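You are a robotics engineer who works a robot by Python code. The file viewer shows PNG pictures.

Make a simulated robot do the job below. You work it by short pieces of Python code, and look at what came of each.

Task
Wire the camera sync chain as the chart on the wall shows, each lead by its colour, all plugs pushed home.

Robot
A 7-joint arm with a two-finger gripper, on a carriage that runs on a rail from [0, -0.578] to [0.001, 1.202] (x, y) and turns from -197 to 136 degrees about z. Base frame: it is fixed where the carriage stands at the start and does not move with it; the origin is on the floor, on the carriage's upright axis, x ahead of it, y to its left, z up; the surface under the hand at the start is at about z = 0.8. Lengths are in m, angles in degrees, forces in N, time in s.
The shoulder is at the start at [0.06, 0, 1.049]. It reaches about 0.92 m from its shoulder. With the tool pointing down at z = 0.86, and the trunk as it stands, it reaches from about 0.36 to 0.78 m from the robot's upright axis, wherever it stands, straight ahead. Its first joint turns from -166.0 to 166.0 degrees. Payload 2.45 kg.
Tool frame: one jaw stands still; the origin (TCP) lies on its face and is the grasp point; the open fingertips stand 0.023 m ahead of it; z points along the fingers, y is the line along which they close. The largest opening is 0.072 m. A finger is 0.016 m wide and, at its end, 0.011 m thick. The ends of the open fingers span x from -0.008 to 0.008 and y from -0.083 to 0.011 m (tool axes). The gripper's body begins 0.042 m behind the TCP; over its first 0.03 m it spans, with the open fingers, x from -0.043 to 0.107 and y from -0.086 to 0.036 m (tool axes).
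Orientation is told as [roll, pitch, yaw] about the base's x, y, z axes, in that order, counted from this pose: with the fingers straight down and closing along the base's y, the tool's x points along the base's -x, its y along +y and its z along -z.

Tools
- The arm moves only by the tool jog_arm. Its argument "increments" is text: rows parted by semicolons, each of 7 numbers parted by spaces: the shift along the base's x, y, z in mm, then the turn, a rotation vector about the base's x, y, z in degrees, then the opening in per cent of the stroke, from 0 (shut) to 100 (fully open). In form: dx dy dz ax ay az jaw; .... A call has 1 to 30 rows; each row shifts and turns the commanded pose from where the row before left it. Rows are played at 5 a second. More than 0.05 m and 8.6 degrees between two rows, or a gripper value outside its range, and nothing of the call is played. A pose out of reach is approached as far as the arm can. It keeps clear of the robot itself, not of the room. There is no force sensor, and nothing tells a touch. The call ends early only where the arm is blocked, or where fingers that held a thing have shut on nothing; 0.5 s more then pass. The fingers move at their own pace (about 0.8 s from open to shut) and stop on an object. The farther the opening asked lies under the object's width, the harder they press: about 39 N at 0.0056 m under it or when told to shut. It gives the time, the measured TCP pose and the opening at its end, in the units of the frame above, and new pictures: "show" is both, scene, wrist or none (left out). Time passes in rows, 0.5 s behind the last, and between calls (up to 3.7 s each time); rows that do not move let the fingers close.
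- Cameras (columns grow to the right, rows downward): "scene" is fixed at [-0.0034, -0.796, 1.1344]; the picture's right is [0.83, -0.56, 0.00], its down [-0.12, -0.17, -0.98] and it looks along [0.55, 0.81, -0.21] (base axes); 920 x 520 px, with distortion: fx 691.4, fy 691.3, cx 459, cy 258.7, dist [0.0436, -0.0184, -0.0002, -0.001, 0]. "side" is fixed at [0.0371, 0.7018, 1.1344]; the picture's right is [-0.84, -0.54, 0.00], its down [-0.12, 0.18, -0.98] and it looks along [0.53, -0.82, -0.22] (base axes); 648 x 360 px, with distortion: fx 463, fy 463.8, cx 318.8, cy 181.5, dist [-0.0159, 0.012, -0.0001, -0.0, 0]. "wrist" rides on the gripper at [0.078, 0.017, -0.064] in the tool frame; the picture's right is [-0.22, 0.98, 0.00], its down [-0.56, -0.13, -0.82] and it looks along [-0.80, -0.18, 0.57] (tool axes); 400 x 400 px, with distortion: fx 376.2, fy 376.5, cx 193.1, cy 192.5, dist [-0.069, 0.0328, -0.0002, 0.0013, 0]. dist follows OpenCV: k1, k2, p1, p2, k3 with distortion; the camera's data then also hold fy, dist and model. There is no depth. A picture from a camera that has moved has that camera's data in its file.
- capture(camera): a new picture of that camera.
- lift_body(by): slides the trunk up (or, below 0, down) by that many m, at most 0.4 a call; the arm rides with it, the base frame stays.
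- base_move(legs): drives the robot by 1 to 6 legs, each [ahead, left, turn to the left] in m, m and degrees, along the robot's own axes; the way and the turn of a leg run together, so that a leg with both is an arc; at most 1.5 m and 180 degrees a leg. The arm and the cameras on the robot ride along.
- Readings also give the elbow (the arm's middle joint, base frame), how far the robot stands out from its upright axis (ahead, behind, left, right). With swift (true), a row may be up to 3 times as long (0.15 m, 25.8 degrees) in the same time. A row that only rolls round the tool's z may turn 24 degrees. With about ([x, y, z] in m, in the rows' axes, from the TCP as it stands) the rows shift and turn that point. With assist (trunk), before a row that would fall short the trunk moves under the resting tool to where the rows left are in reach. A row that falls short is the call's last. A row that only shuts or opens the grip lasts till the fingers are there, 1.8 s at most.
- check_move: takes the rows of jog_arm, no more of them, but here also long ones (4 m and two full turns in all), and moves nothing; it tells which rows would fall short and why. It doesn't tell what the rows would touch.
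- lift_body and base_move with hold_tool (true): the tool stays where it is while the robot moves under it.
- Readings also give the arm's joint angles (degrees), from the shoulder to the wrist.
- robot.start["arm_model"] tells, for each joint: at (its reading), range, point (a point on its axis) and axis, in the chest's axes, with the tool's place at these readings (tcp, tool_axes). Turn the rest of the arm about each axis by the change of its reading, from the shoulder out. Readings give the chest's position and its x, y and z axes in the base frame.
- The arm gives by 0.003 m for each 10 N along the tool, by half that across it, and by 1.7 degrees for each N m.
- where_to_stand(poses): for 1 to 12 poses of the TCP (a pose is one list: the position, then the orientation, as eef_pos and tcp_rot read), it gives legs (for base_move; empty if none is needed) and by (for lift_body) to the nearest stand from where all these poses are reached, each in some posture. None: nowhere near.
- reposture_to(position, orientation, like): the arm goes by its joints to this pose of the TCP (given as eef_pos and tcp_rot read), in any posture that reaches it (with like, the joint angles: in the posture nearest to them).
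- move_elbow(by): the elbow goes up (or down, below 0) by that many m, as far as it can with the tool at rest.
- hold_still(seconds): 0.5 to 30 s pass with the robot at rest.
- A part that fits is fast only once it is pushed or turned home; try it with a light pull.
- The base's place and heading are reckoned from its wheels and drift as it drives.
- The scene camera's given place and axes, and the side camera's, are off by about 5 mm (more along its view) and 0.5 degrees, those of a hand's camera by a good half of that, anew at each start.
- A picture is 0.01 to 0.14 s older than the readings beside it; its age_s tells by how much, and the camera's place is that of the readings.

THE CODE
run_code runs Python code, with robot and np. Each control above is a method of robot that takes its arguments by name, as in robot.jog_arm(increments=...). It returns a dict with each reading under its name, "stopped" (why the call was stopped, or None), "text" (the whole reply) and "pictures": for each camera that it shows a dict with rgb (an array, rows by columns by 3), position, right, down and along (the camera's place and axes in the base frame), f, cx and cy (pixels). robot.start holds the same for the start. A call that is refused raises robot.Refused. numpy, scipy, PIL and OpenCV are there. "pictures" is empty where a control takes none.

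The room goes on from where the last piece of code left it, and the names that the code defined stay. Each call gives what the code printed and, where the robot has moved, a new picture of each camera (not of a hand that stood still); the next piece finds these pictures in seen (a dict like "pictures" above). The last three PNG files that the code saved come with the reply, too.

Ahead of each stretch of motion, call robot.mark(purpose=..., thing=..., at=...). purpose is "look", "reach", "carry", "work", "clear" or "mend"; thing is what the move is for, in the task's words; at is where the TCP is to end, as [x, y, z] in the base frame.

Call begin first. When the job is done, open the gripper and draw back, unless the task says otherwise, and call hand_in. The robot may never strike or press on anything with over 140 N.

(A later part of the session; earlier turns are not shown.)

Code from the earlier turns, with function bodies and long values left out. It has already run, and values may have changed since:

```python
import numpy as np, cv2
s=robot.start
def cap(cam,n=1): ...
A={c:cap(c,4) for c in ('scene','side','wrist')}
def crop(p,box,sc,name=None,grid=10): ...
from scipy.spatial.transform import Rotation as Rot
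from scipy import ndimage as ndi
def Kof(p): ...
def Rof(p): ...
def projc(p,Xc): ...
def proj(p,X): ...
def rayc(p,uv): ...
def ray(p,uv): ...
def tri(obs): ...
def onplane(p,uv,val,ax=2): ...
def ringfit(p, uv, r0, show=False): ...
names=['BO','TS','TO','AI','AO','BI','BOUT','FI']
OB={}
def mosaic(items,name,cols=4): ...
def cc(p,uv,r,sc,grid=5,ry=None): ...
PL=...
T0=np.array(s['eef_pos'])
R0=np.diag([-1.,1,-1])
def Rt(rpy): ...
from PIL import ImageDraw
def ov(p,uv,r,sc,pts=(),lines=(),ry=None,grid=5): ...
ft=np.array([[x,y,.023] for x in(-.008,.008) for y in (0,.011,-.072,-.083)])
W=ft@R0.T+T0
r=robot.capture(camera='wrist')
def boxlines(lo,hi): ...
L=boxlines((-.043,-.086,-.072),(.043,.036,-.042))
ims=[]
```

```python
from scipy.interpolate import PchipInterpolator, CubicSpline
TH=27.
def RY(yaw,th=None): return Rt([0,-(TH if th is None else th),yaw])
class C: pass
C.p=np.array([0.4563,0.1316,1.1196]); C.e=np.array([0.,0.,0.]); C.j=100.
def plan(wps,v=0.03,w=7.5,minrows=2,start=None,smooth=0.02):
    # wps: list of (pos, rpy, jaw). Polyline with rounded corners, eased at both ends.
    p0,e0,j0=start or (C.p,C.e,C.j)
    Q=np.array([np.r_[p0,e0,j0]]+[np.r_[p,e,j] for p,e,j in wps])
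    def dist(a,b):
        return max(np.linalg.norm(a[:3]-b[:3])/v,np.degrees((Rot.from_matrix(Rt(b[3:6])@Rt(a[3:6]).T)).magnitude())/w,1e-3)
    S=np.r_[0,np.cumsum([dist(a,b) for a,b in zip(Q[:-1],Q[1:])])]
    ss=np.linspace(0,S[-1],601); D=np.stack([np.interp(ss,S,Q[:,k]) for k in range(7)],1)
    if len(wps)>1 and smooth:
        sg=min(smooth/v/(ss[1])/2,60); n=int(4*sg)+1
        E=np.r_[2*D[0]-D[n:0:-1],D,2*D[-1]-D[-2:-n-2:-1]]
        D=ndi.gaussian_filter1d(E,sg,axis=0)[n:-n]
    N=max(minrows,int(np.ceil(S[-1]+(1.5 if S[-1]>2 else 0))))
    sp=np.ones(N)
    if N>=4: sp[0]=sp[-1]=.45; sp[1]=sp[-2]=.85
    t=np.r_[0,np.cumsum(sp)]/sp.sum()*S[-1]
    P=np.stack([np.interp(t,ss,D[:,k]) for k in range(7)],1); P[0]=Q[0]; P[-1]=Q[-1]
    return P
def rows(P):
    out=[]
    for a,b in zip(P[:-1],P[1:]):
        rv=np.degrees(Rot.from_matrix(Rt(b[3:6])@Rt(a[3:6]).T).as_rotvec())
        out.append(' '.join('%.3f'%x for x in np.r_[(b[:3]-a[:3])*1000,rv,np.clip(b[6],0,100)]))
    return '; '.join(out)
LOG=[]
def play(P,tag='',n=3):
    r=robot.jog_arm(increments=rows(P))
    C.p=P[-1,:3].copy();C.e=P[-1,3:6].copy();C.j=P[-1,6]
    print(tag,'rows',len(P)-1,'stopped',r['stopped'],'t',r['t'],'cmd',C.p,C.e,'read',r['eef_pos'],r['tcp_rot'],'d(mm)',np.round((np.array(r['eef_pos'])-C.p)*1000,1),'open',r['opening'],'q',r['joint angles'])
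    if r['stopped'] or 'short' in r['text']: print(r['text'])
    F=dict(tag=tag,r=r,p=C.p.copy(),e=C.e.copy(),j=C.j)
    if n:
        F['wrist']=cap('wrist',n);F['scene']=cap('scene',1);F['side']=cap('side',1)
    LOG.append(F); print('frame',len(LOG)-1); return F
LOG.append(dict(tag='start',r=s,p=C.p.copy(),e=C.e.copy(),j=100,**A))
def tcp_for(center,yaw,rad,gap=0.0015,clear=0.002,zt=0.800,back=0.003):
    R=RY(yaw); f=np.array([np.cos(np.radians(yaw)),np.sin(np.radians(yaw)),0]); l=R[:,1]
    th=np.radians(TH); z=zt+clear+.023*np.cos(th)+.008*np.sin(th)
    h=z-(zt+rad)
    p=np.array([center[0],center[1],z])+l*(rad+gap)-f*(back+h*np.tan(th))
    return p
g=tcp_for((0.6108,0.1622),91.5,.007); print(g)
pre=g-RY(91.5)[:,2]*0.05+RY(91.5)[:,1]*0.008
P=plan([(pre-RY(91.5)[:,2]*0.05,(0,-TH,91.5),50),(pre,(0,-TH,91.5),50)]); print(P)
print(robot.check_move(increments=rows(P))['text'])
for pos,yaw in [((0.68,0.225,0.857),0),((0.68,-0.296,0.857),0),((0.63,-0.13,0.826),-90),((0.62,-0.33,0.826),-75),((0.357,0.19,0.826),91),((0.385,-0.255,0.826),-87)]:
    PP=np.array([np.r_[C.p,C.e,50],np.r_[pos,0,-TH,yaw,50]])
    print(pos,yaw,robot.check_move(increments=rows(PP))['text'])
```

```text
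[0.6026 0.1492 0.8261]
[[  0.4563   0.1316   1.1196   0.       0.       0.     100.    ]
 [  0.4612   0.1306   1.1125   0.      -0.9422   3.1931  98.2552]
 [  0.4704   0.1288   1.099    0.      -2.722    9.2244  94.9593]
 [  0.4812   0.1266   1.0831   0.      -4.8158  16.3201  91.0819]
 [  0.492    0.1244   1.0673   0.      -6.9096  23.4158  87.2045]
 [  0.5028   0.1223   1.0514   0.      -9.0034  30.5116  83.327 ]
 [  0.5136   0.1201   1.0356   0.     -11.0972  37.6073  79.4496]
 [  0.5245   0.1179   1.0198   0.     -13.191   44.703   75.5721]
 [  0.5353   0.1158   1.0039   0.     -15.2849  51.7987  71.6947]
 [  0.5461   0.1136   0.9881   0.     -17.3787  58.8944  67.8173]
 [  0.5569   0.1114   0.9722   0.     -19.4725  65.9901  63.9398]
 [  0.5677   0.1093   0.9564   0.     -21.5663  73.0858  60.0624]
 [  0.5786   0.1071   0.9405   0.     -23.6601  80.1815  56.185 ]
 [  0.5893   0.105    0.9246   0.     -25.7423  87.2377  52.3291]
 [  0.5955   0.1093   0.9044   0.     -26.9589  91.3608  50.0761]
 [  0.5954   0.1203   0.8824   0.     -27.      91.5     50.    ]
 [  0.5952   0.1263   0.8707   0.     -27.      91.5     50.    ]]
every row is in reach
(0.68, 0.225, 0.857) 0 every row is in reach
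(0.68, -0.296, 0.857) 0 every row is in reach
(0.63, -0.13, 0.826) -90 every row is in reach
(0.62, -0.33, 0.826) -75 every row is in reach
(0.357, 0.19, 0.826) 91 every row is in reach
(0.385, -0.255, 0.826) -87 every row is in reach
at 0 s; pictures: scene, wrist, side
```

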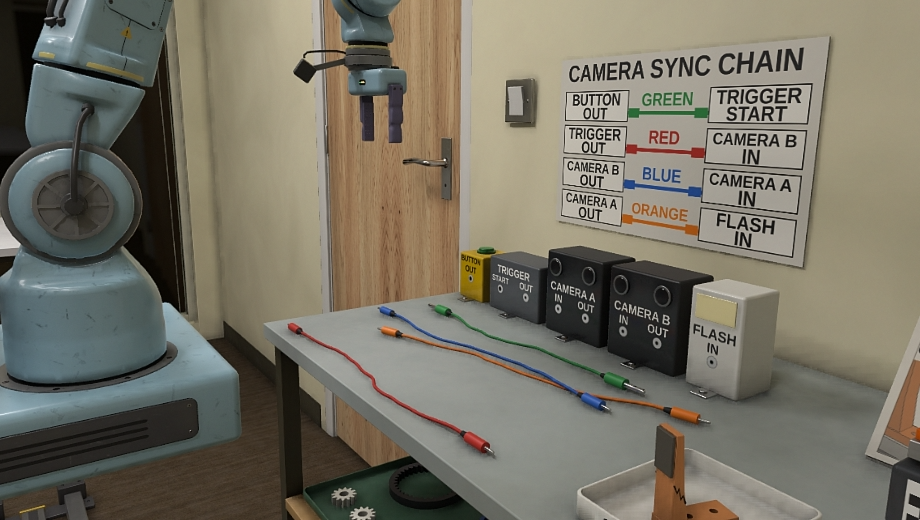

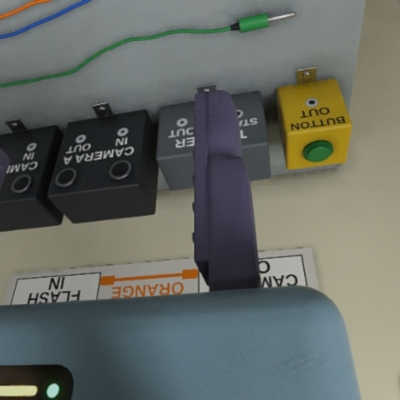

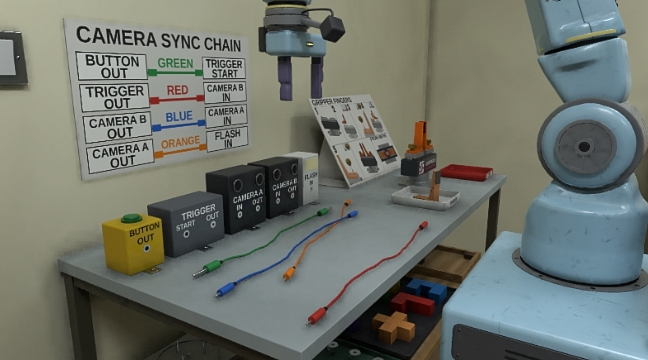

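```python
def fw(yaw): return np.array([np.cos(np.radians(yaw)),np.sin(np.radians(yaw)),0])
Z=np.array([0,0,1.]);X=np.array([1.,0,0]);Y=np.array([0,1.,0])
pre=g-fw(91.5)*0.028+Z*0.028+RY(91.5)[:,1]*0.008
P=plan([(pre-fw(91.5)*0.025+Z*0.04+RY(91.5)[:,1]*0.012,(0,-TH,86),50),(pre,(0,-TH,91.5),50)])
robot.mark(purpose='reach',thing='green lead, left plug',at=g.tolist())
F=play(P,'pre gL',4)
crop(F['wrist'],(0,0,400,400),3,'a.png')
```

```text
pre gL rows 16 stopped None t 3.7 cmd [0.5954 0.121  0.8541] [  0.  -27.   91.5] read [0.5938, 0.1216, 0.8541] [0.2, -27.1, 91.5] d(mm) [-1.6  0.6 -0. ] open 0.0375 q [27.2, 63.5, 49.9, 98.3, -40.2, 38.9, -74.6]
frame 1
at 4 s; pictures: scene, wrist, side, a.png
```

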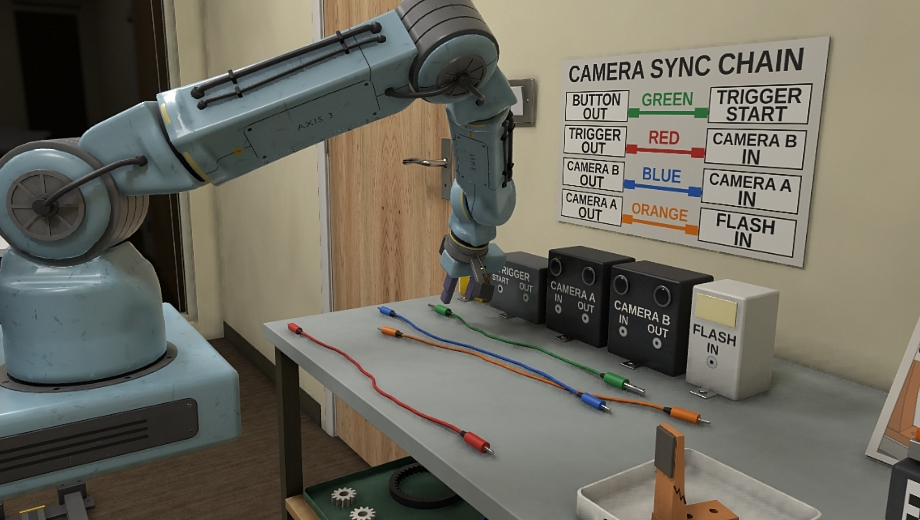

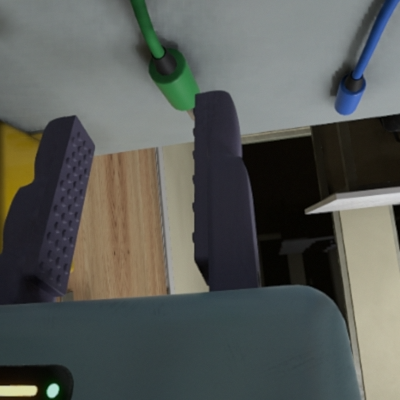

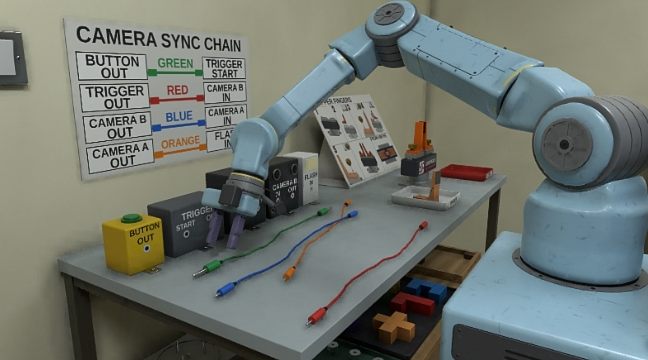

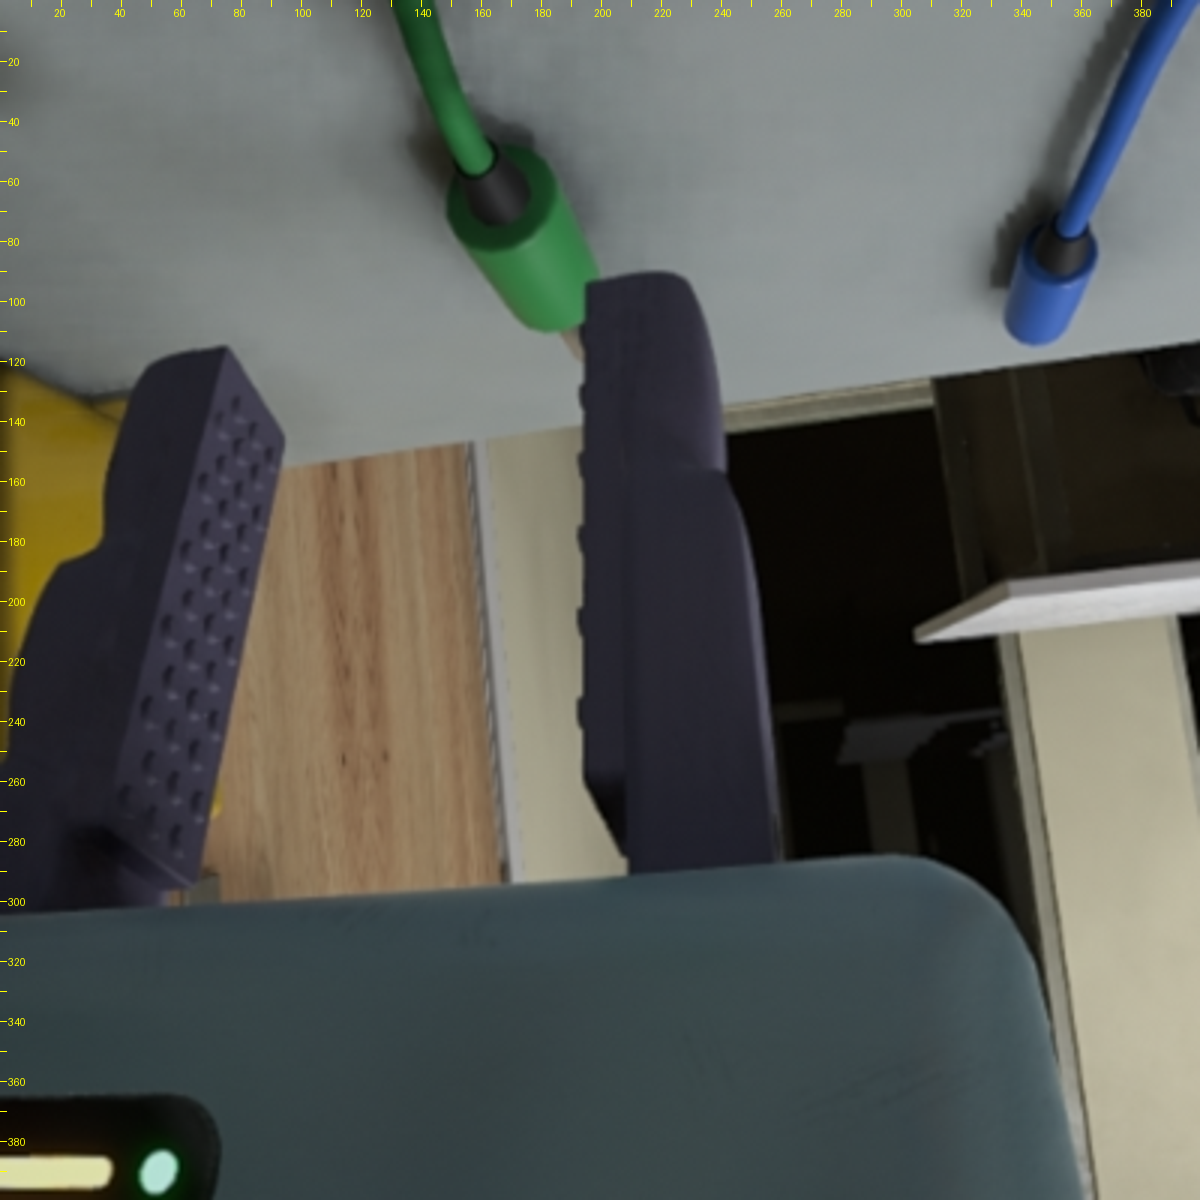

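```python
for F in LOG:
    R=Rt(F['r']['tcp_rot']);T=np.array(F['r']['eef_pos'])
    print(R.T@(F['wrist']['position']-T),(R.T@Rof(F['wrist'])).T.ravel())
    R=Rt(F['e']);T=F['p']
    print(' cmd',R.T@(F['wrist']['position']-T),(R.T@Rof(F['wrist'])).T.ravel())
print(seen['wrist']['position'],F['wrist']['position']);print(F['r']['text'])
F=LOG[1]
ft=np.array([[x,y,.023] for x in(-.008,.008) for y in (0,-.0365)])
W=ft@Rt(F['r']['tcp_rot']).T+F['r']['eef_pos']
mosaic([ov(F['scene'],(452,295),30,12,proj(F['scene'],W)),ov(F['side'],(218,245),30,12,proj(F['side'],W))],'a.png')
```

```text
[ 0.0771  0.0176 -0.0658] [-0.219   0.9757 -0.0022 -0.559  -0.1273 -0.8193 -0.7997 -0.1782  0.5733]
 cmd [ 0.0773  0.0171 -0.0653] [-0.219   0.9757 -0.0022 -0.559  -0.1273 -0.8193 -0.7997 -0.1782  0.5733]
[ 0.079   0.017  -0.0648] [-0.2191  0.9757  0.002  -0.5592 -0.1238 -0.8197 -0.7996 -0.1807  0.5727]
 cmd [ 0.0786  0.0184 -0.0644] [-0.2191  0.9757 -0.0017 -0.5578 -0.1267 -0.8203 -0.8006 -0.1787  0.572 ]
[0.5796 0.0213 0.8758] [0.5796 0.0213 0.8758]
t: 3.7
eef_pos: [0.5938, 0.1216, 0.8541]
tcp_rot: [0.2, -27.1, 91.5]
opening: 0.0375
joint angles: [27.2, 63.5, 49.9, 98.3, -40.2, 38.9, -74.6]
elbow: [0.407, -0.1458, 1.2056]
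joints allow a turn about the tool's z of: [350.0, -110.0]
trunk travel left (down, up): [-0.532, 0.058]
robot x, y, heading: [0.0028, 0.0008, -0.2]
stands out: [0.673, 0.228, 1.412, 0.788]
chest position: [0.0005, 0.0005, 1.0493]
chest axes: [[1.0, 0.0, 0.0001], [0.0, 1.0, 0.0], [-0.0001, 0.0, 1.0]]
at 4 s; pictures: a.png
```

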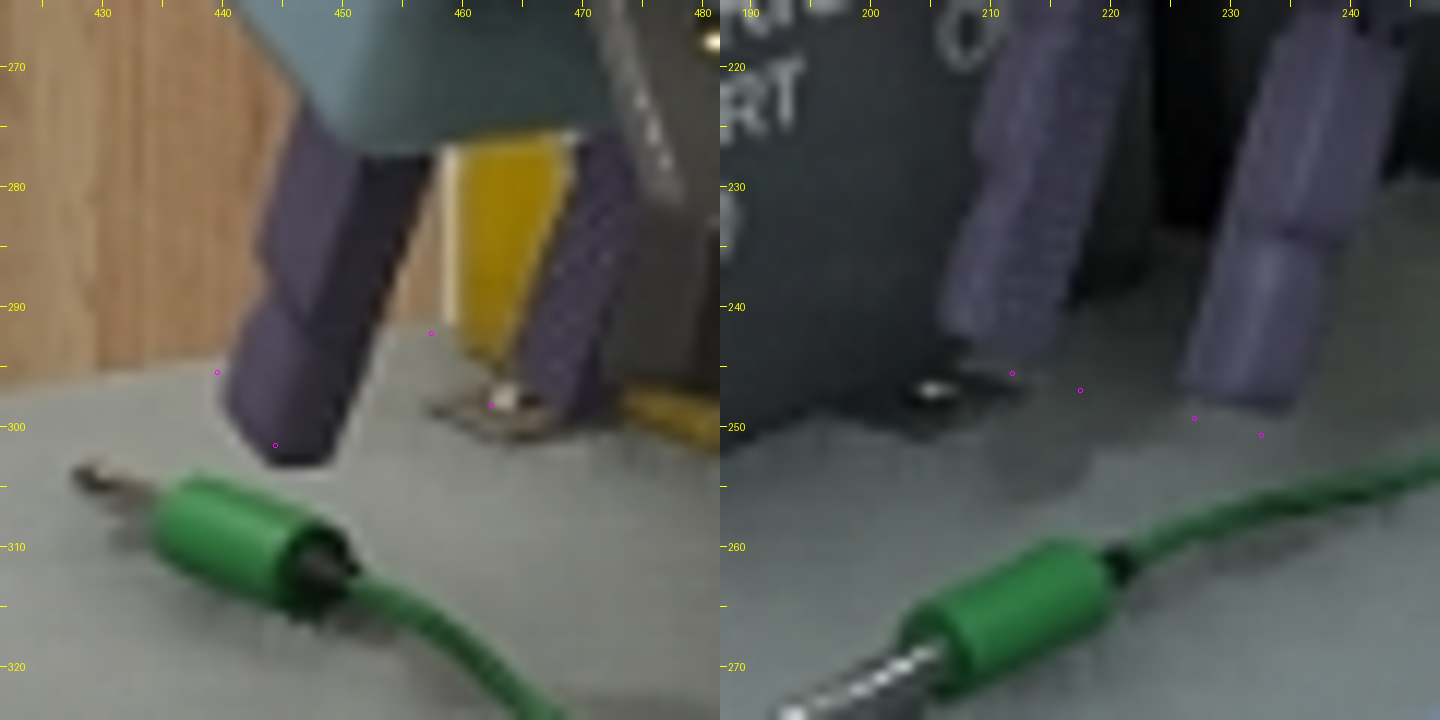

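```python
from scipy.spatial import ConvexHull
Mp=np.array([0.078,0.0172,-0.0646]); MR=R0.T@Rof(LOG[0]['wrist'])
def toolpose(F):
    R=Rof(F['wrist'])@MR.T; return F['wrist']['position']-R@Mp,R
def rv(v): return Rot.from_rotvec(v).as_matrix()
COL={'g':np.array([-.6,1,-.4]),'b':np.array([-.8,-.2,1]),'r':np.array([1,-.5,-.5]),'o':np.array([1,0,-1.])}
def cylpts(c,a,r,L,n=48):
    a=a/np.linalg.norm(a); u=np.cross(a,[0.1,0.2,1]);u/=np.linalg.norm(u);v=np.cross(a,u)
    t=np.linspace(0,2*np.pi,n,endpoint=False); ring=r*(np.outer(np.cos(t),u)+np.outer(np.sin(t),v))
    return np.r_[c+a*L/2+ring,c-a*L/2+ring]
def hull_sd(uv,pts):
    e=ConvexHull(uv).equations; return (pts@e[:,:2].T+e[:,2]).max(1)
def hull_poly(uv):
    h=uv[ConvexHull(uv).vertices]; return np.r_[h,h[:1]]
def edges(p,uv,col,rng=3,step=1.0,mask=None,thr=6):
    H=hull_poly(uv); d=np.r_[0,np.cumsum(np.linalg.norm(np.diff(H,axis=0),axis=1))]
    step=max(step,d[-1]/70)
    ss=np.arange(0,d[-1],step); f=lambda s:np.stack([np.interp(s%d[-1],d,H[:,k]) for k in (0,1)],1)
    q=f(ss); t=f(ss+1)-f(ss-1); nrm=np.c_[t[:,1],-t[:,0]]; nrm/=np.linalg.norm(nrm,axis=1)[:,None]
    G=p['rgb'].astype(float)@COL[col]; out=[]
    k=np.arange(-rng-1,rng+1.01,.1)
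    for a,b in zip(q,nrm):
        pts=a+np.outer(k,b)
        if pts.min()<0 or pts[:,0].max()>G.shape[1]-1 or pts[:,1].max()>G.shape[0]-1: continue
        v=ndi.map_coordinates(G,[pts[:,1],pts[:,0]],order=1); gr=-ndi.gaussian_filter1d(v,7,order=1)*10
        i=10+np.argmax(gr[10:-10])
        if gr[i]<thr or i in(10,len(k)-11): continue
        if mask is not None and mask(pts[i]): continue
        out.append(pts[i])
    return np.array(out)
class BA:
    def __init__(s): s.v={};s.pr={};s.obs=[]
    def add(s,n,val,sig=None):
        s.v[n]=np.atleast_1d(np.array(val,float))
        if sig is not None: s.pr[n]=(s.v[n].copy(),np.broadcast_to(sig,s.v[n].shape))
B=BA()
d2r=np.pi/180
B.add('scene',np.zeros(6),[.005,.005,.008]+[.5*d2r]*3);B.add('side',np.zeros(6),[.005,.005,.008]+[.5*d2r]*3);B.add('wrist',np.zeros(6),[.003,.003,.004]+[.3*d2r]*3)
B.add('fo',np.zeros(3),.0006); B.add('zt',.8,.005); B.add('dg',[.007,.03],[.001,.003]); B.add('ds',[.0065,.03],[.001,.003])
def addframe(i): B.add('F%d'%i,np.zeros(6),[.0003]*3+[.05*d2r]*3); LOG[i]['tp']=toolpose(LOG[i])
def tool(v,i):
    T,R=LOG[i]['tp']; e=v['F%d'%i]; return T+e[:3],rv(e[3:])@R
RN={c:Rof(A[c]) for c in ('scene','side')}
def cam(v,c,i):
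    e=v[c]
    if c=='wrist':
        T,R=tool(v,i); return T+R@(Mp+MR@e[:3]),R@MR@rv(e[3:])
    return A[c]['position']+RN[c]@e[:3],RN[c]@rv(e[3:])
def pj(v,c,i,Xw):
    T,R=cam(v,c,i); return projc(A[c],(np.atleast_2d(Xw)-T)@R)
def pic(c,i):
    T,R=cam(B.v,c,i); p=dict(LOG[i][c]); p.update(position=T,right=R[:,0],down=R[:,1],along=R[:,2]); return p
def dep(c,i): return [c]+(['F%d'%i] if c=='wrist' else [])
def ob_pt(n,c,i,uv,sig): B.obs.append((f'{n}/{c}/{i}',dep(c,i)+[n],lambda v:(pj(v,c,i,v[n])[0]-uv)/sig))
def ob_fing(c,i,q,uv,sig,op=None):
    def f(v):
        T,R=tool(v,i); qq=np.array(q)+v['fo']
        if op: qq=qq-np.array([0,v[op][0],0])
        return (pj(v,c,i,T+R@qq)[0]-uv)/sig
    B.obs.append((f'fing/{c}/{i}',[c,'F%d'%i,'fo']+([op] if op else []),f))
def dimn(n): return 'dg' if n[0]=='g' else 'ds'
def lying(v,n):
    r,L=v[dimn(n)]; x,y,yaw=v[n]; return np.array([x,y,v['zt'][0]+r]),np.array([np.cos(yaw),np.sin(yaw),0]),r,L
def drop(name): B.obs=[o for o in B.obs if o[0]!=name]
EP={}
def ob_lying(n,c,i,pts,sig):
    drop(f'{n}/{c}/{i}'); EP[n,c,i]=pts
    if len(pts): B.obs.append((f'{n}/{c}/{i}',dep(c,i)+[n,'zt',dimn(n)],lambda v:hull_sd(pj(v,c,i,cylpts(*lying(v,n))),pts)/sig))
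def solve(it=6,free=None,show=False):
    ks=[k for k in B.v if free is None or k in free]; off={};n=0
    for k in ks: off[k]=n; n+=len(B.v[k])
    for _ in range(it):
        H=np.eye(n)*1e-2;b=np.zeros(n)
        for k in ks:
            if k in B.pr:
                m,sg=B.pr[k]; ix=np.arange(off[k],off[k]+len(m)); H[ix,ix]+=1/sg**2; b[ix]+=(B.v[k]-m)/sg**2
        for name,ds,f in B.obs:
            ds=[d for d in ds if d in off]
            if not ds: continue
            r=f(B.v); J=[];ix=[]
            for d in ds:
                for j in range(len(B.v[d])):
                    B.v[d][j]+=1e-6; J.append((f(B.v)-r)/1e-6); B.v[d][j]-=1e-6; ix.append(off[d]+j)
            J=np.array(J).T; w=1/(1+(r/1.5)**2)**.5
            H[np.ix_(ix,ix)]+=J.T@(J*w[:,None]); b[ix]+=J.T@(r*w)
        dx=-np.linalg.solve(H,b)
        for k in ks: B.v[k]+=dx[off[k]:off[k]+len(B.v[k])]
    B.cov=np.linalg.inv(H);B.off=off; sd=np.sqrt(np.diag(B.cov)); B.sd={k:sd[off[k]:off[k]+len(B.v[k])] for k in ks}
    if show: print({name:round(float(np.sqrt(np.mean(f(B.v)**2))),1) for name,ds,f in B.obs})
addframe(0);addframe(1)
for n in names:
    B.add(n,tri([(A[c],OB[n][c]) for c in OB[n]])[0])
    for c in OB[n]: ob_pt(n,c,0,OB[n][c],.6 if (n,c)==('FI','side') else .12)
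B.add('op0',.072,.0005);B.add('op1',.0365,.001)
for c,i,q,uv,sg,op in [('scene',0,(-.008,0,.023),(373.6,140.4),.4,None),('scene',0,(.008,0,.023),(364.2,140.5),.5,None),('scene',0,(.008,0,.023),(388.3,142.3),.4,'op0'),
 ('side',0,(.008,0,.023),(291.7,100.2),.4,None),('side',0,(-.008,0,.023),(310.6,98.5),.4,'op0'),('side',0,(.008,0,.023),(318.4,98.1),.5,'op0'),
 ('scene',1,(.008,0,.023),(449.1,303.1),.4,None),('scene',1,(.008,0,.023),(467.7,299.7),.7,'op1'),('scene',1,(-.008,0,.023),(463.2,294.1),.7,'op1'),
 ('side',1,(-.008,0,.023),(225.5,247.0),.5,None),('side',1,(.008,0,.023),(215.2,244.3),.7,'op1'),
 ('wrist',1,(.008,0,.023),(194.8,94.2),.8,None),('wrist',1,(.008,0,.023),(75.2,114.8),.8,'op1'),('wrist',1,(-.008,0,.023),(94.5,145.5),.8,'op1')]:
    ob_fing(c,i,q,np.array(uv),sg,op)
for n,d in PL.items():
    c='side' if n[1]=='L' else 'scene'
    a=onplane(A[c],d[c][0],.807)-onplane(A[c],d[c][2],.807)
    ctr=tri([(A[c],d[c][1]) for c in d])[0]
    B.add(n,[ctr[0],ctr[1],np.arctan2(a[1],a[0])])
    for c in d:
        uv=pj(B.v,c,0,cylpts(*lying(B.v,n))); uv+=np.array(d[c][1])-uv.mean(0)
        ob_lying(n,c,0,edges(A[c],uv,n[0],2),1.0)
solve(8,show=True)
for k in B.v: print(k,B.v[k],B.sd[k])
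def showlying(n,c,i,r,sc):
    uv=pj(B.v,c,i,cylpts(*lying(B.v,n))); return ov(LOG[i][c],uv.mean(0),r,sc,EP.get((n,c,i),[]),[hull_poly(uv)],grid=10)
mosaic([showlying('gL','wrist',1,45,4),showlying('bL','wrist',1,45,4),showlying('gL','wrist',0,22,8),showlying('gL','side',0,18,10),showlying('gL','scene',0,18,10),showlying('rR','scene',0,22,8),showlying('oR','scene',0,22,8),showlying('bR','side',0,18,10)],'a.png')
```

```text
{'BO/scene/0': 0.4, 'BO/side/0': 0.1, 'BO/wrist/0': 0.2, 'TS/scene/0': 0.0, 'TS/side/0': 0.0, 'TO/scene/0': 0.2, 'TO/side/0': 0.3, 'TO/wrist/0': 0.2, 'AI/scene/0': 0.1, 'AI/side/0': 0.1, 'AI/wrist/0': 0.1, 'AO/scene/0': 0.1, 'AO/side/0': 0.3, 'AO/wrist/0': 0.0, 'BI/scene/0': 0.2, 'BI/side/0': 0.3, 'BI/wrist/0': 0.3, 'BOUT/scene/0': 0.0, 'BOUT/side/0': 0.1, 'FI/scene/0': 0.0, 'FI/side/0': 0.1, 'fing/scene/0': 1.1, 'fing/side/0': 0.4, 'fing/scene/1': 0.4, 'fing/side/1': 0.2, 'fing/wrist/1': 1.9, 'gL/scene/0': 0.2, 'gL/side/0': 0.3, 'gL/wrist/0': 0.2, 'bL/scene/0': 0.3, 'bL/side/0': 0.4, 'oL/scene/0': 0.4, 'oL/side/0': 0.3, 'rL/scene/0': 0.3, 'rL/side/0': 0.3, 'gR/scene/0': 0.2, 'gR/side/0': 0.2, 'bR/scene/0': 0.4, 'bR/side/0': 0.6, 'oR/scene/0': 0.2, 'oR/side/0': 0.3, 'rR/scene/0': 0.2, 'rR/side/0': 0.3}
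scene [-0.0029 -0.0032 -0.0079 -0.0002 -0.0037 -0.0092] [0.003  0.0015 0.0028 0.0013 0.0027 0.0012]
side [ 0.0011 -0.0004  0.0019 -0.0052  0.0021 -0.0011] [0.0022 0.0012 0.002  0.001  0.0028 0.0014]
wrist [-0.0016 -0.0009 -0.0026  0.0006  0.0015 -0.0084] [0.0006 0.0007 0.0009 0.0017 0.0024 0.002 ]
fo [-0.0001  0.0002  0.    ] [0.0005 0.0005 0.0006]
zt [0.8004] [0.0008]
dg [0.0068 0.0297] [0.0001 0.0004]
ds [0.0056 0.0288] [0.0001 0.0004]
F0 [ 0.      0.     -0.0001 -0.0001  0.0001  0.0001] [0.0003 0.0003 0.0003 0.0009 0.0009 0.0009]
F1 [ 0.     -0.      0.0001 -0.      0.     -0.    ] [0.0003 0.0003 0.0003 0.0009 0.0009 0.0009]
BO [0.7035 0.2204 0.839 ] [0.0008 0.0008 0.0008]
TS [0.7037 0.1304 0.8391] [0.0008 0.0008 0.0008]
TO [0.7036 0.0601 0.8392] [0.0008 0.0008 0.0008]
AI [ 0.7037 -0.02    0.8392] [0.0009 0.0009 0.0008]
AO [ 0.7037 -0.08    0.8393] [0.0009 0.001  0.0008]
BI [ 0.7038 -0.1551  0.8393] [0.0011 0.0011 0.0008]
BOUT [ 0.7039 -0.2153  0.8394] [0.0012 0.0013 0.0008]
FI [ 0.7036 -0.3004  0.8395] [0.0019 0.0017 0.001 ]
op0 [0.0724] [0.0005]
op1 [0.0388] [0.0004]
gL [0.606  0.1619 1.6086] [0.0007 0.0007 0.0176]
bL [0.5245 0.2125 1.6774] [0.0007 0.0008 0.0321]
oL [0.476  0.1107 1.8607] [0.0006 0.0008 0.0291]
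rL [0.3584 0.204  1.6134] [0.0007 0.001  0.0232]
gR [ 0.6205 -0.2241 -1.534 ] [0.0013 0.0014 0.0414]
bR [ 0.5517 -0.2533 -1.5409] [0.0012 0.0013 0.0299]
oR [ 0.6124 -0.3359 -1.3052] [0.0015 0.0015 0.0371]
rR [ 0.376  -0.2626 -1.5261] [0.0012 0.0015 0.0204]
at 4 s; pictures: a.png
```

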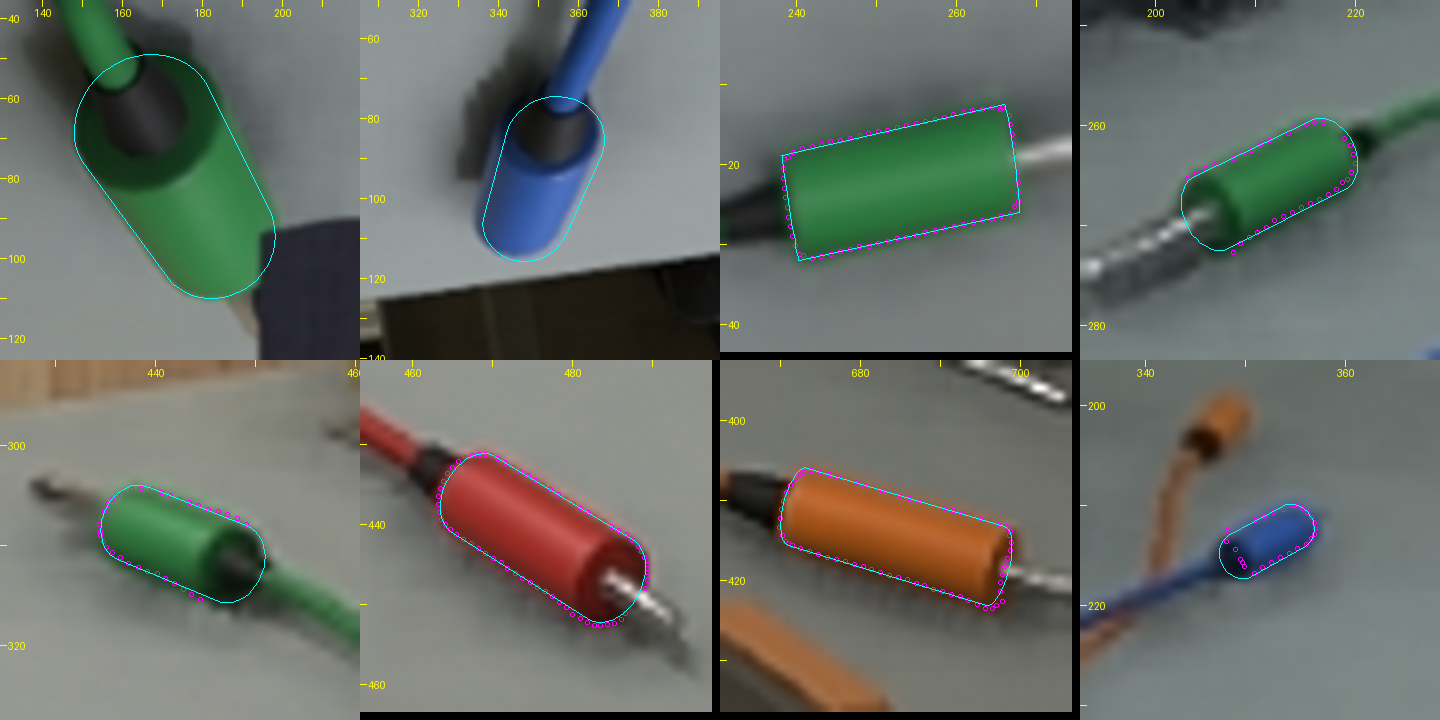

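```python
def fmask(q): return q[0]>190 and 86<q[1] and q[0]<262
B.add('dg',[.007,.03],[.00005,.0001]); B.add('ds',[.006,.03],[.00005,.0001])
def see_lying(n,c,i,rng=3,sig=1.5,mask=None):
    ob_lying(n,c,i,edges(LOG[i][c],pj(B.v,c,i,cylpts(*lying(B.v,n))),n[0],rng,mask=mask or (fmask if c=='wrist' else None),thr=4),sig)
see_lying('gL','wrist',1);see_lying('bL','wrist',1)
B.add('zs',.839)
for n in names: B.obs.append((n+'/z',[n,'zs'],lambda v,n=n:(v[n][2:]-v['zs'])/.00005))
solve(5)
for k in ['wrist','zt','zs','dg','ds','gL','BO','TS']: print(k,B.v[k],B.sd[k])
def grasp_of(n,**kw):
    c,a,r,L=lying(B.v,n); yaw=np.degrees(B.v[n][2]); return tcp_for(c,yaw,r,zt=B.v['zt'][0],**kw),yaw
def err(i=-1):
    i=i%len(LOG)
    if 'F%d'%i not in B.v: addframe(i)
    T,R=tool(B.v,i); return T-LOG[i]['p']
print(err(0),err(1))
g,yaw=grasp_of('gL',gap=.001,clear=.0015,back=.002); print(g,yaw)
e=err(1)
P=plan([(g-e+Z*.012-fw(yaw)*.005+RY(yaw)[:,1]*.001,(0,-TH,yaw),42),(g-e,(0,-TH,yaw),36)],v=.012,smooth=.008)
F=play(P,'at gL',4); print(err())
mosaic([showlying('gL','wrist',2,80,4),showlying('gL','side',2,20,16)],'a.png')
```

```text
wrist [-0.002  -0.0008 -0.0036  0.0004  0.0015 -0.0072] [0.0006 0.0006 0.0007 0.0015 0.0023 0.0017]
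zt [0.7993] [0.0007]
zs [0.8387] [0.0007]
dg [0.007 0.03 ] [0.     0.0001]
ds [0.0058 0.0299] [0.     0.0001]
gL [0.6063 0.1619 1.6047] [0.0005 0.0005 0.0097]
BO [0.7039 0.2205 0.8387] [0.0006 0.0007 0.0007]
TS [0.704  0.1301 0.8387] [0.0006 0.0007 0.0007]
[ 0.0007 -0.0001  0.0008] [-0.001  -0.0005 -0.0004]
[0.5986 0.1502 0.825 ] 91.94464141678732
at gL rows 6 stopped None t 5.4 cmd [0.5997 0.1507 0.8253] [  0.     -27.      91.9446] read [0.5996, 0.1509, 0.8253] [0.2, -27.0, 91.9] d(mm) [-0.1  0.2 -0. ] open 0.0256 q [22.4, 66.7, 47.8, 95.7, -40.7, 36.4, -72.4]
frame 2
[ 0.0003 -0.0002 -0.0004]
at 5 s; pictures: scene, wrist, side, a.png
```

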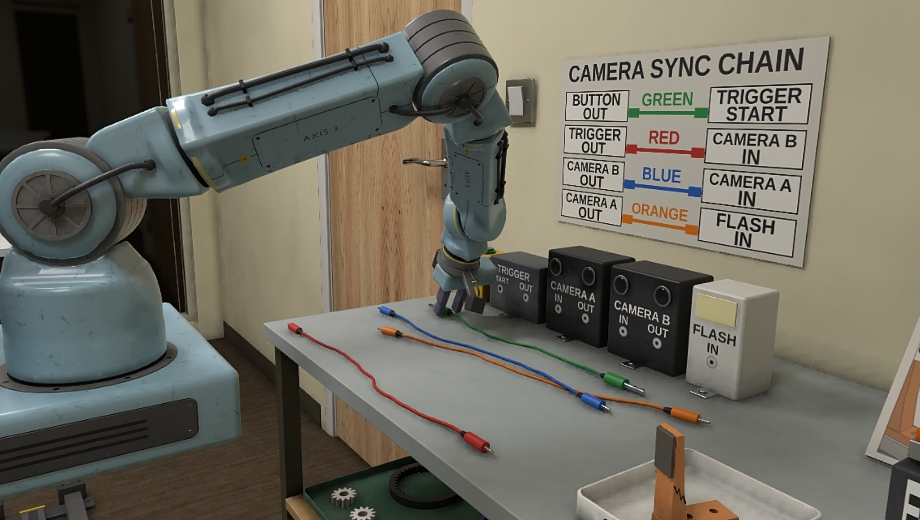

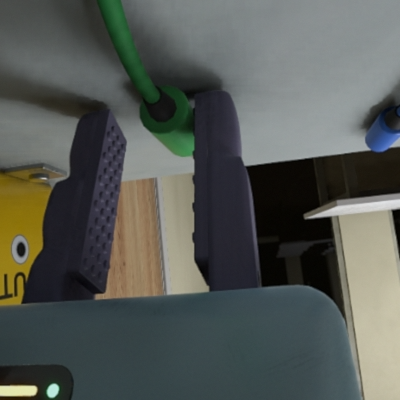

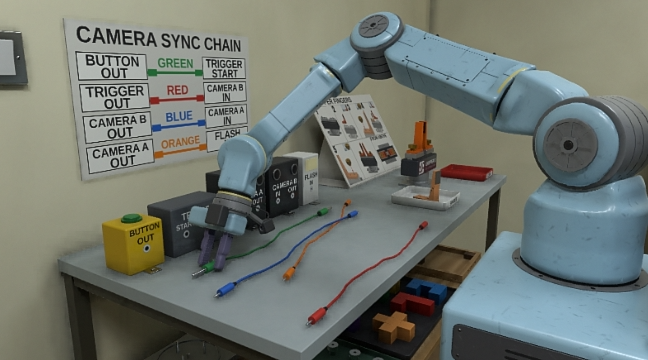

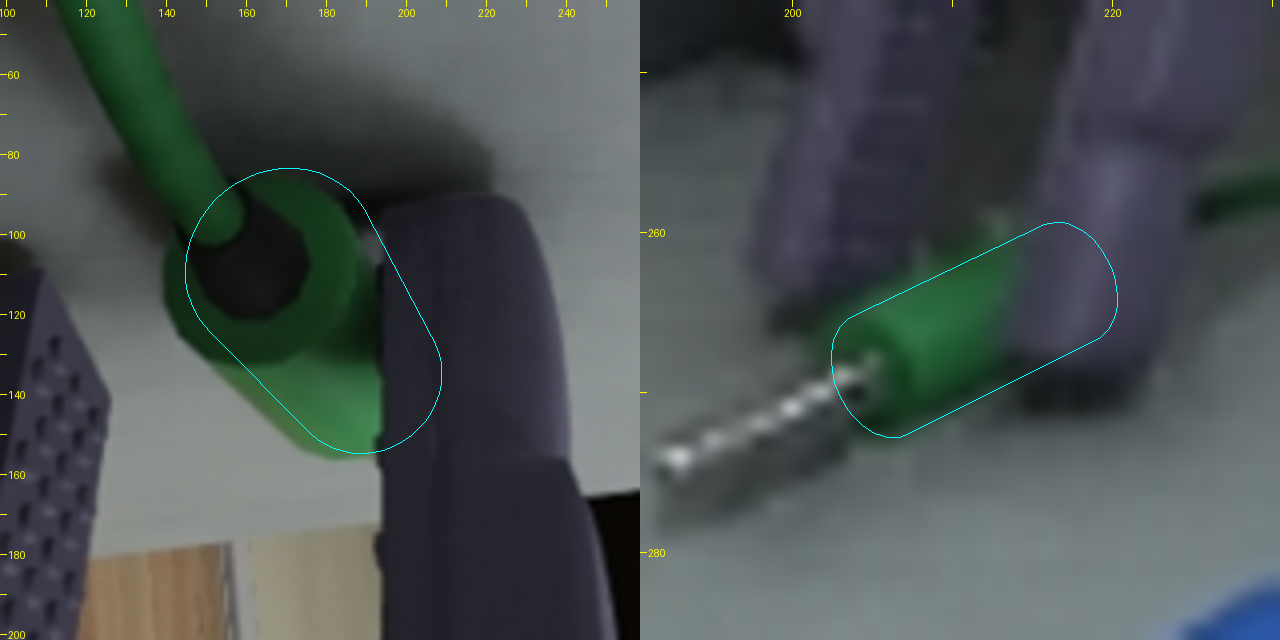

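```python
uv=ringfit(LOG[2]['wrist'],(20,249),11,1); print(uv,pj(B.v,'wrist',2,B.v['BO']))
im1=showlying('bL','wrist',2,40,8)
P=np.array([np.r_[C.p,C.e,C.j],np.r_[C.p,C.e,0]])
F=play(P,'close gL',4); print(err())
uv3=ringfit(LOG[3]['wrist'],(20,249),11,1); print(uv3,pj(B.v,'wrist',3,B.v['BO']))
mosaic([showlying('gL','wrist',3,80,4),showlying('gL','side',3,20,16),im1,showlying('bL','wrist',3,40,8)],'a.png',2)
```

```text
[ 20.264 249.07    0.117  -0.002   0.071   0.51    0.982] 10.743865548274455
[ 20.2644 249.0702] [[ 20.1064 248.9049]]
close gL rows 1 stopped None t 6.1 cmd [0.5997 0.1507 0.8253] [  0.     -27.      91.9446] read [0.5997, 0.151, 0.8252] [0.2, -27.0, 91.9] d(mm) [ 0.   0.3 -0.1] open 0.0136 q [22.4, 66.7, 47.7, 95.7, -40.7, 36.4, -72.4]
frame 3
[ 0.0003 -0.0002 -0.0005]
[ 20.019 249.785   0.116  -0.002   0.071   0.511   0.981] 10.748674378735094
[ 20.0187 249.7848] [[ 20.1366 249.1497]]
at 6 s; pictures: scene, wrist, side, a.png
```

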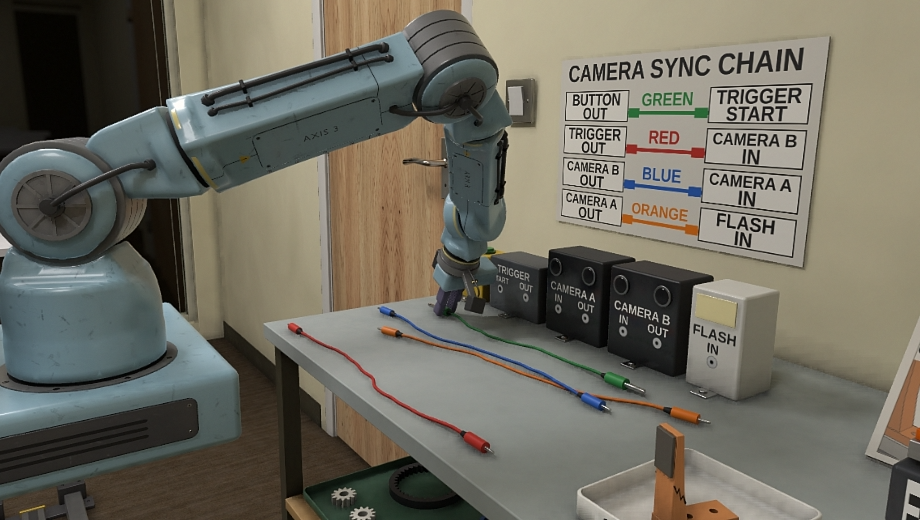

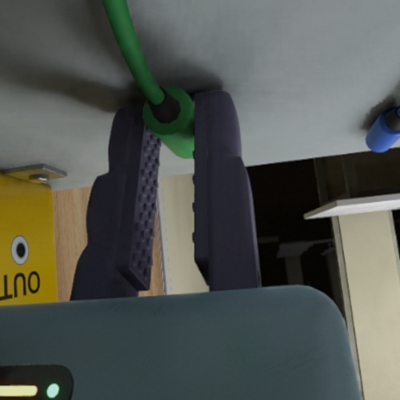

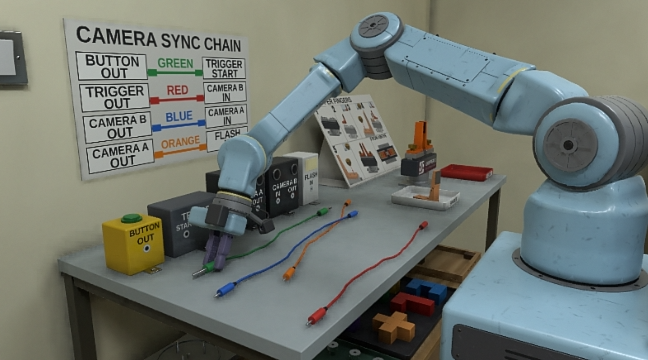

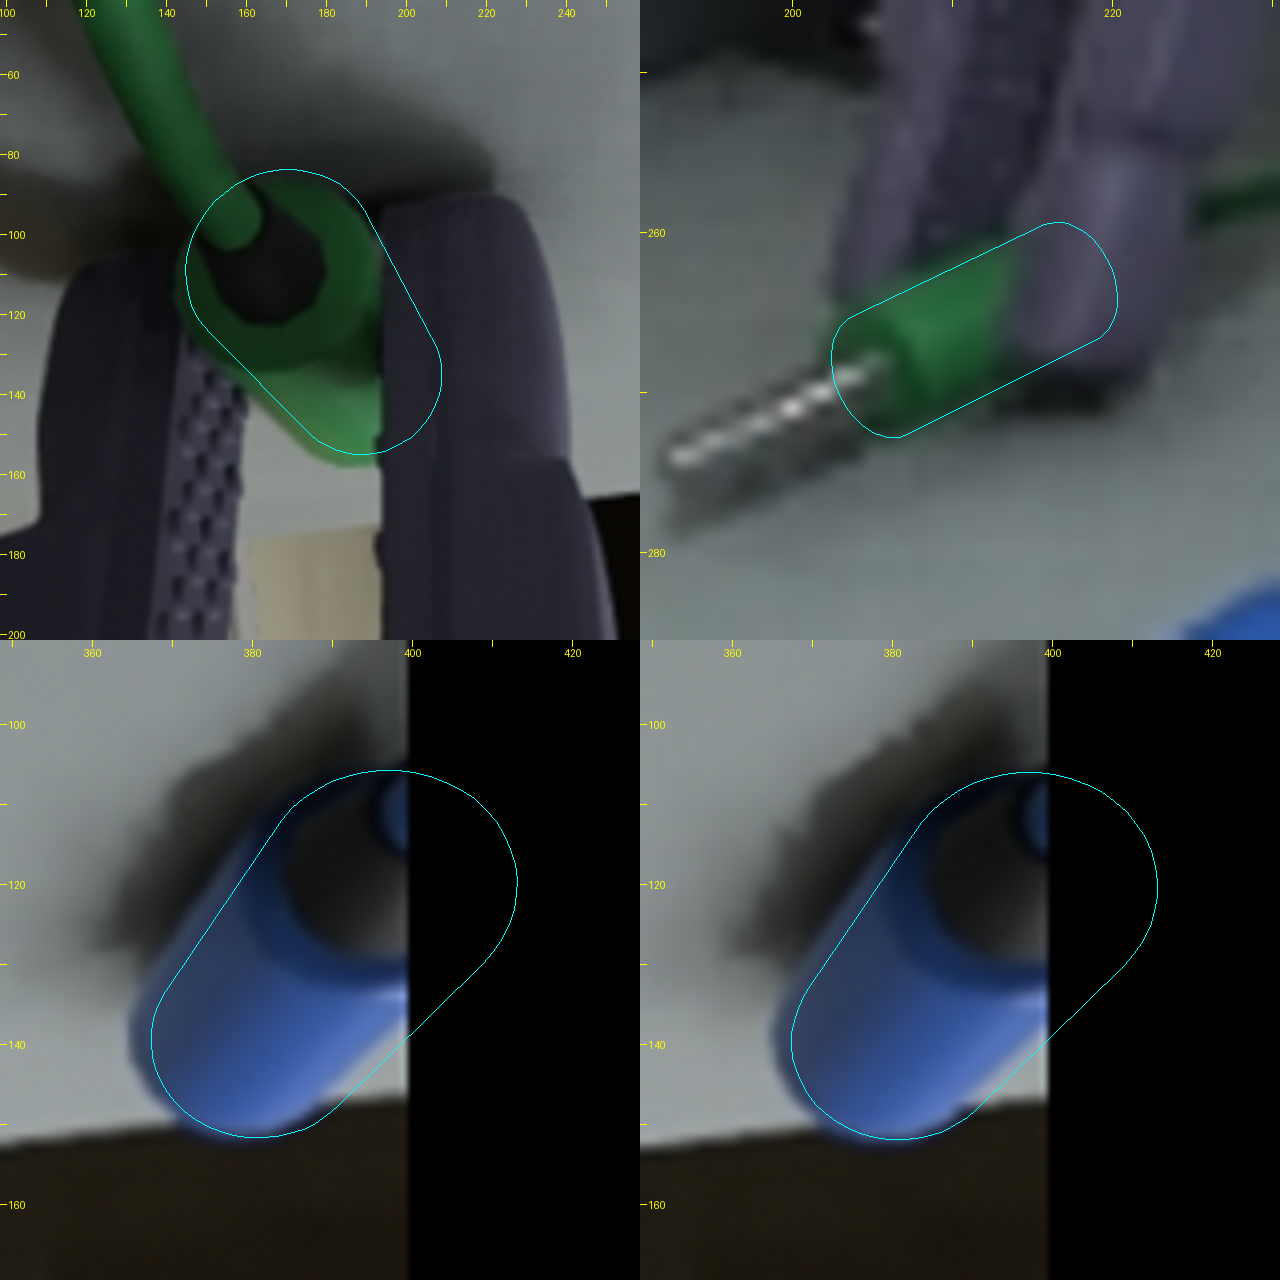

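```python
def addframe(i):
    F=LOG[i]; T,R=toolpose(F); F['tp']=(T,R); B.add('F%d'%i,np.zeros(6),[.0006]*3+[.12*d2r]*3)
for i in range(4): addframe(i)
ob_pt('BO','wrist',2,uv,.2);ob_pt('BO','wrist',3,uv3,.2)
see_lying('bL','wrist',2,4);see_lying('bL','wrist',3,4)
solve(4)
for k in ['wrist','zt','zs','F0','F1','F2','F3','BO','TS']: print(k,B.v[k],B.sd[k])
PIN={'g':.030,'b':.014,'r':.014,'o':.014}
def held_t(v,n):
    r,L=v[dimn(n)]; h=v['H'+n]; th=np.radians(TH)
    a0=np.array([-np.cos(th),0,np.sin(th)]); u0=np.array([-np.sin(th),0,-np.cos(th)]); l0=np.array([0,1.,0])
    a=a0+h[3]*u0+h[4]*l0; a/=np.linalg.norm(a)
    return h[0]*a0+h[1]*l0+h[2]*u0,a,r,L
def held(v,n,i):
    c,a,r,L=held_t(v,n); T,R=tool(v,i); return T+R@c,R@a,r,L
def init_held(n,i,src=None):
    c,a,r,L=lying(B.v,src or n); T,R=tool(B.v,i); d=c-T; f=fw(LOG[i]['e'][2])
    B.add('H'+n,[d@f,-r,d[2]+.0003,0,0],[.001,.0008,.001,.03,.015]); print('held',B.v['H'+n])
init_held('gL',3)
def tcp_to(n,S,gap,e=(0,-TH,0)):
    c,a,r,L=held_t(B.v,n); tip=c+a*(L/2+PIN[n[0]]); return B.v[S]-X*gap-Rt(e)@tip
t=tcp_to('gL','BO',.006); print(t)
robot.mark(purpose='carry',thing='green lead plug to BUTTON OUT',at=t.tolist())
P=plan([(C.p+Z*.018+Y*.004,(0,-TH,90),0),(t+np.array([-.022,-.018,0]),(0,-TH,22),0)],v=.02,smooth=.012)
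F=play(P,'way gL',4); print(err())
```

```text
wrist [-0.0018 -0.0008 -0.0039 -0.0001  0.0013 -0.0057] [0.0006 0.0007 0.0007 0.0021 0.0026 0.0017]
zt [0.7993] [0.0007]
zs [0.8388] [0.0007]
F0 [-0.      0.0002  0.0002 -0.0011  0.0005  0.0012] [0.0005 0.0005 0.0005 0.0017 0.0018 0.0017]
F1 [ 0.0006  0.0003 -0.0003  0.0002 -0.0001 -0.0005] [0.0004 0.0005 0.0004 0.0019 0.0019 0.0019]
F2 [-0.0003 -0.0004  0.0001  0.      0.0007 -0.0001] [0.0004 0.0004 0.0004 0.002  0.0014 0.002 ]
F3 [-0.0002 -0.0001 -0.0001 -0.0002  0.0009 -0.    ] [0.0004 0.0004 0.0004 0.002  0.0014 0.002 ]
BO [0.7042 0.221  0.8388] [0.0007 0.0007 0.0007]
TS [0.7043 0.1305 0.8388] [0.0007 0.0008 0.0007]
held [ 0.0117 -0.007  -0.0182  0.      0.    ]
[0.6414 0.228  0.857 ]
way gL rows 12 stopped None t 9.0 cmd [0.6194 0.21   0.857 ] [  0. -27.  22.] read [0.6198, 0.2087, 0.8565] [0.2, -27.2, 22.0] d(mm) [ 0.4 -1.3 -0.5] open 0.0136 q [-19.2, 48.8, 1.5, 103.7, -1.6, 0.4, -0.8]
frame 4
[-0.0005 -0.0015 -0.0007]
at 9 s; pictures: scene, wrist, side
```

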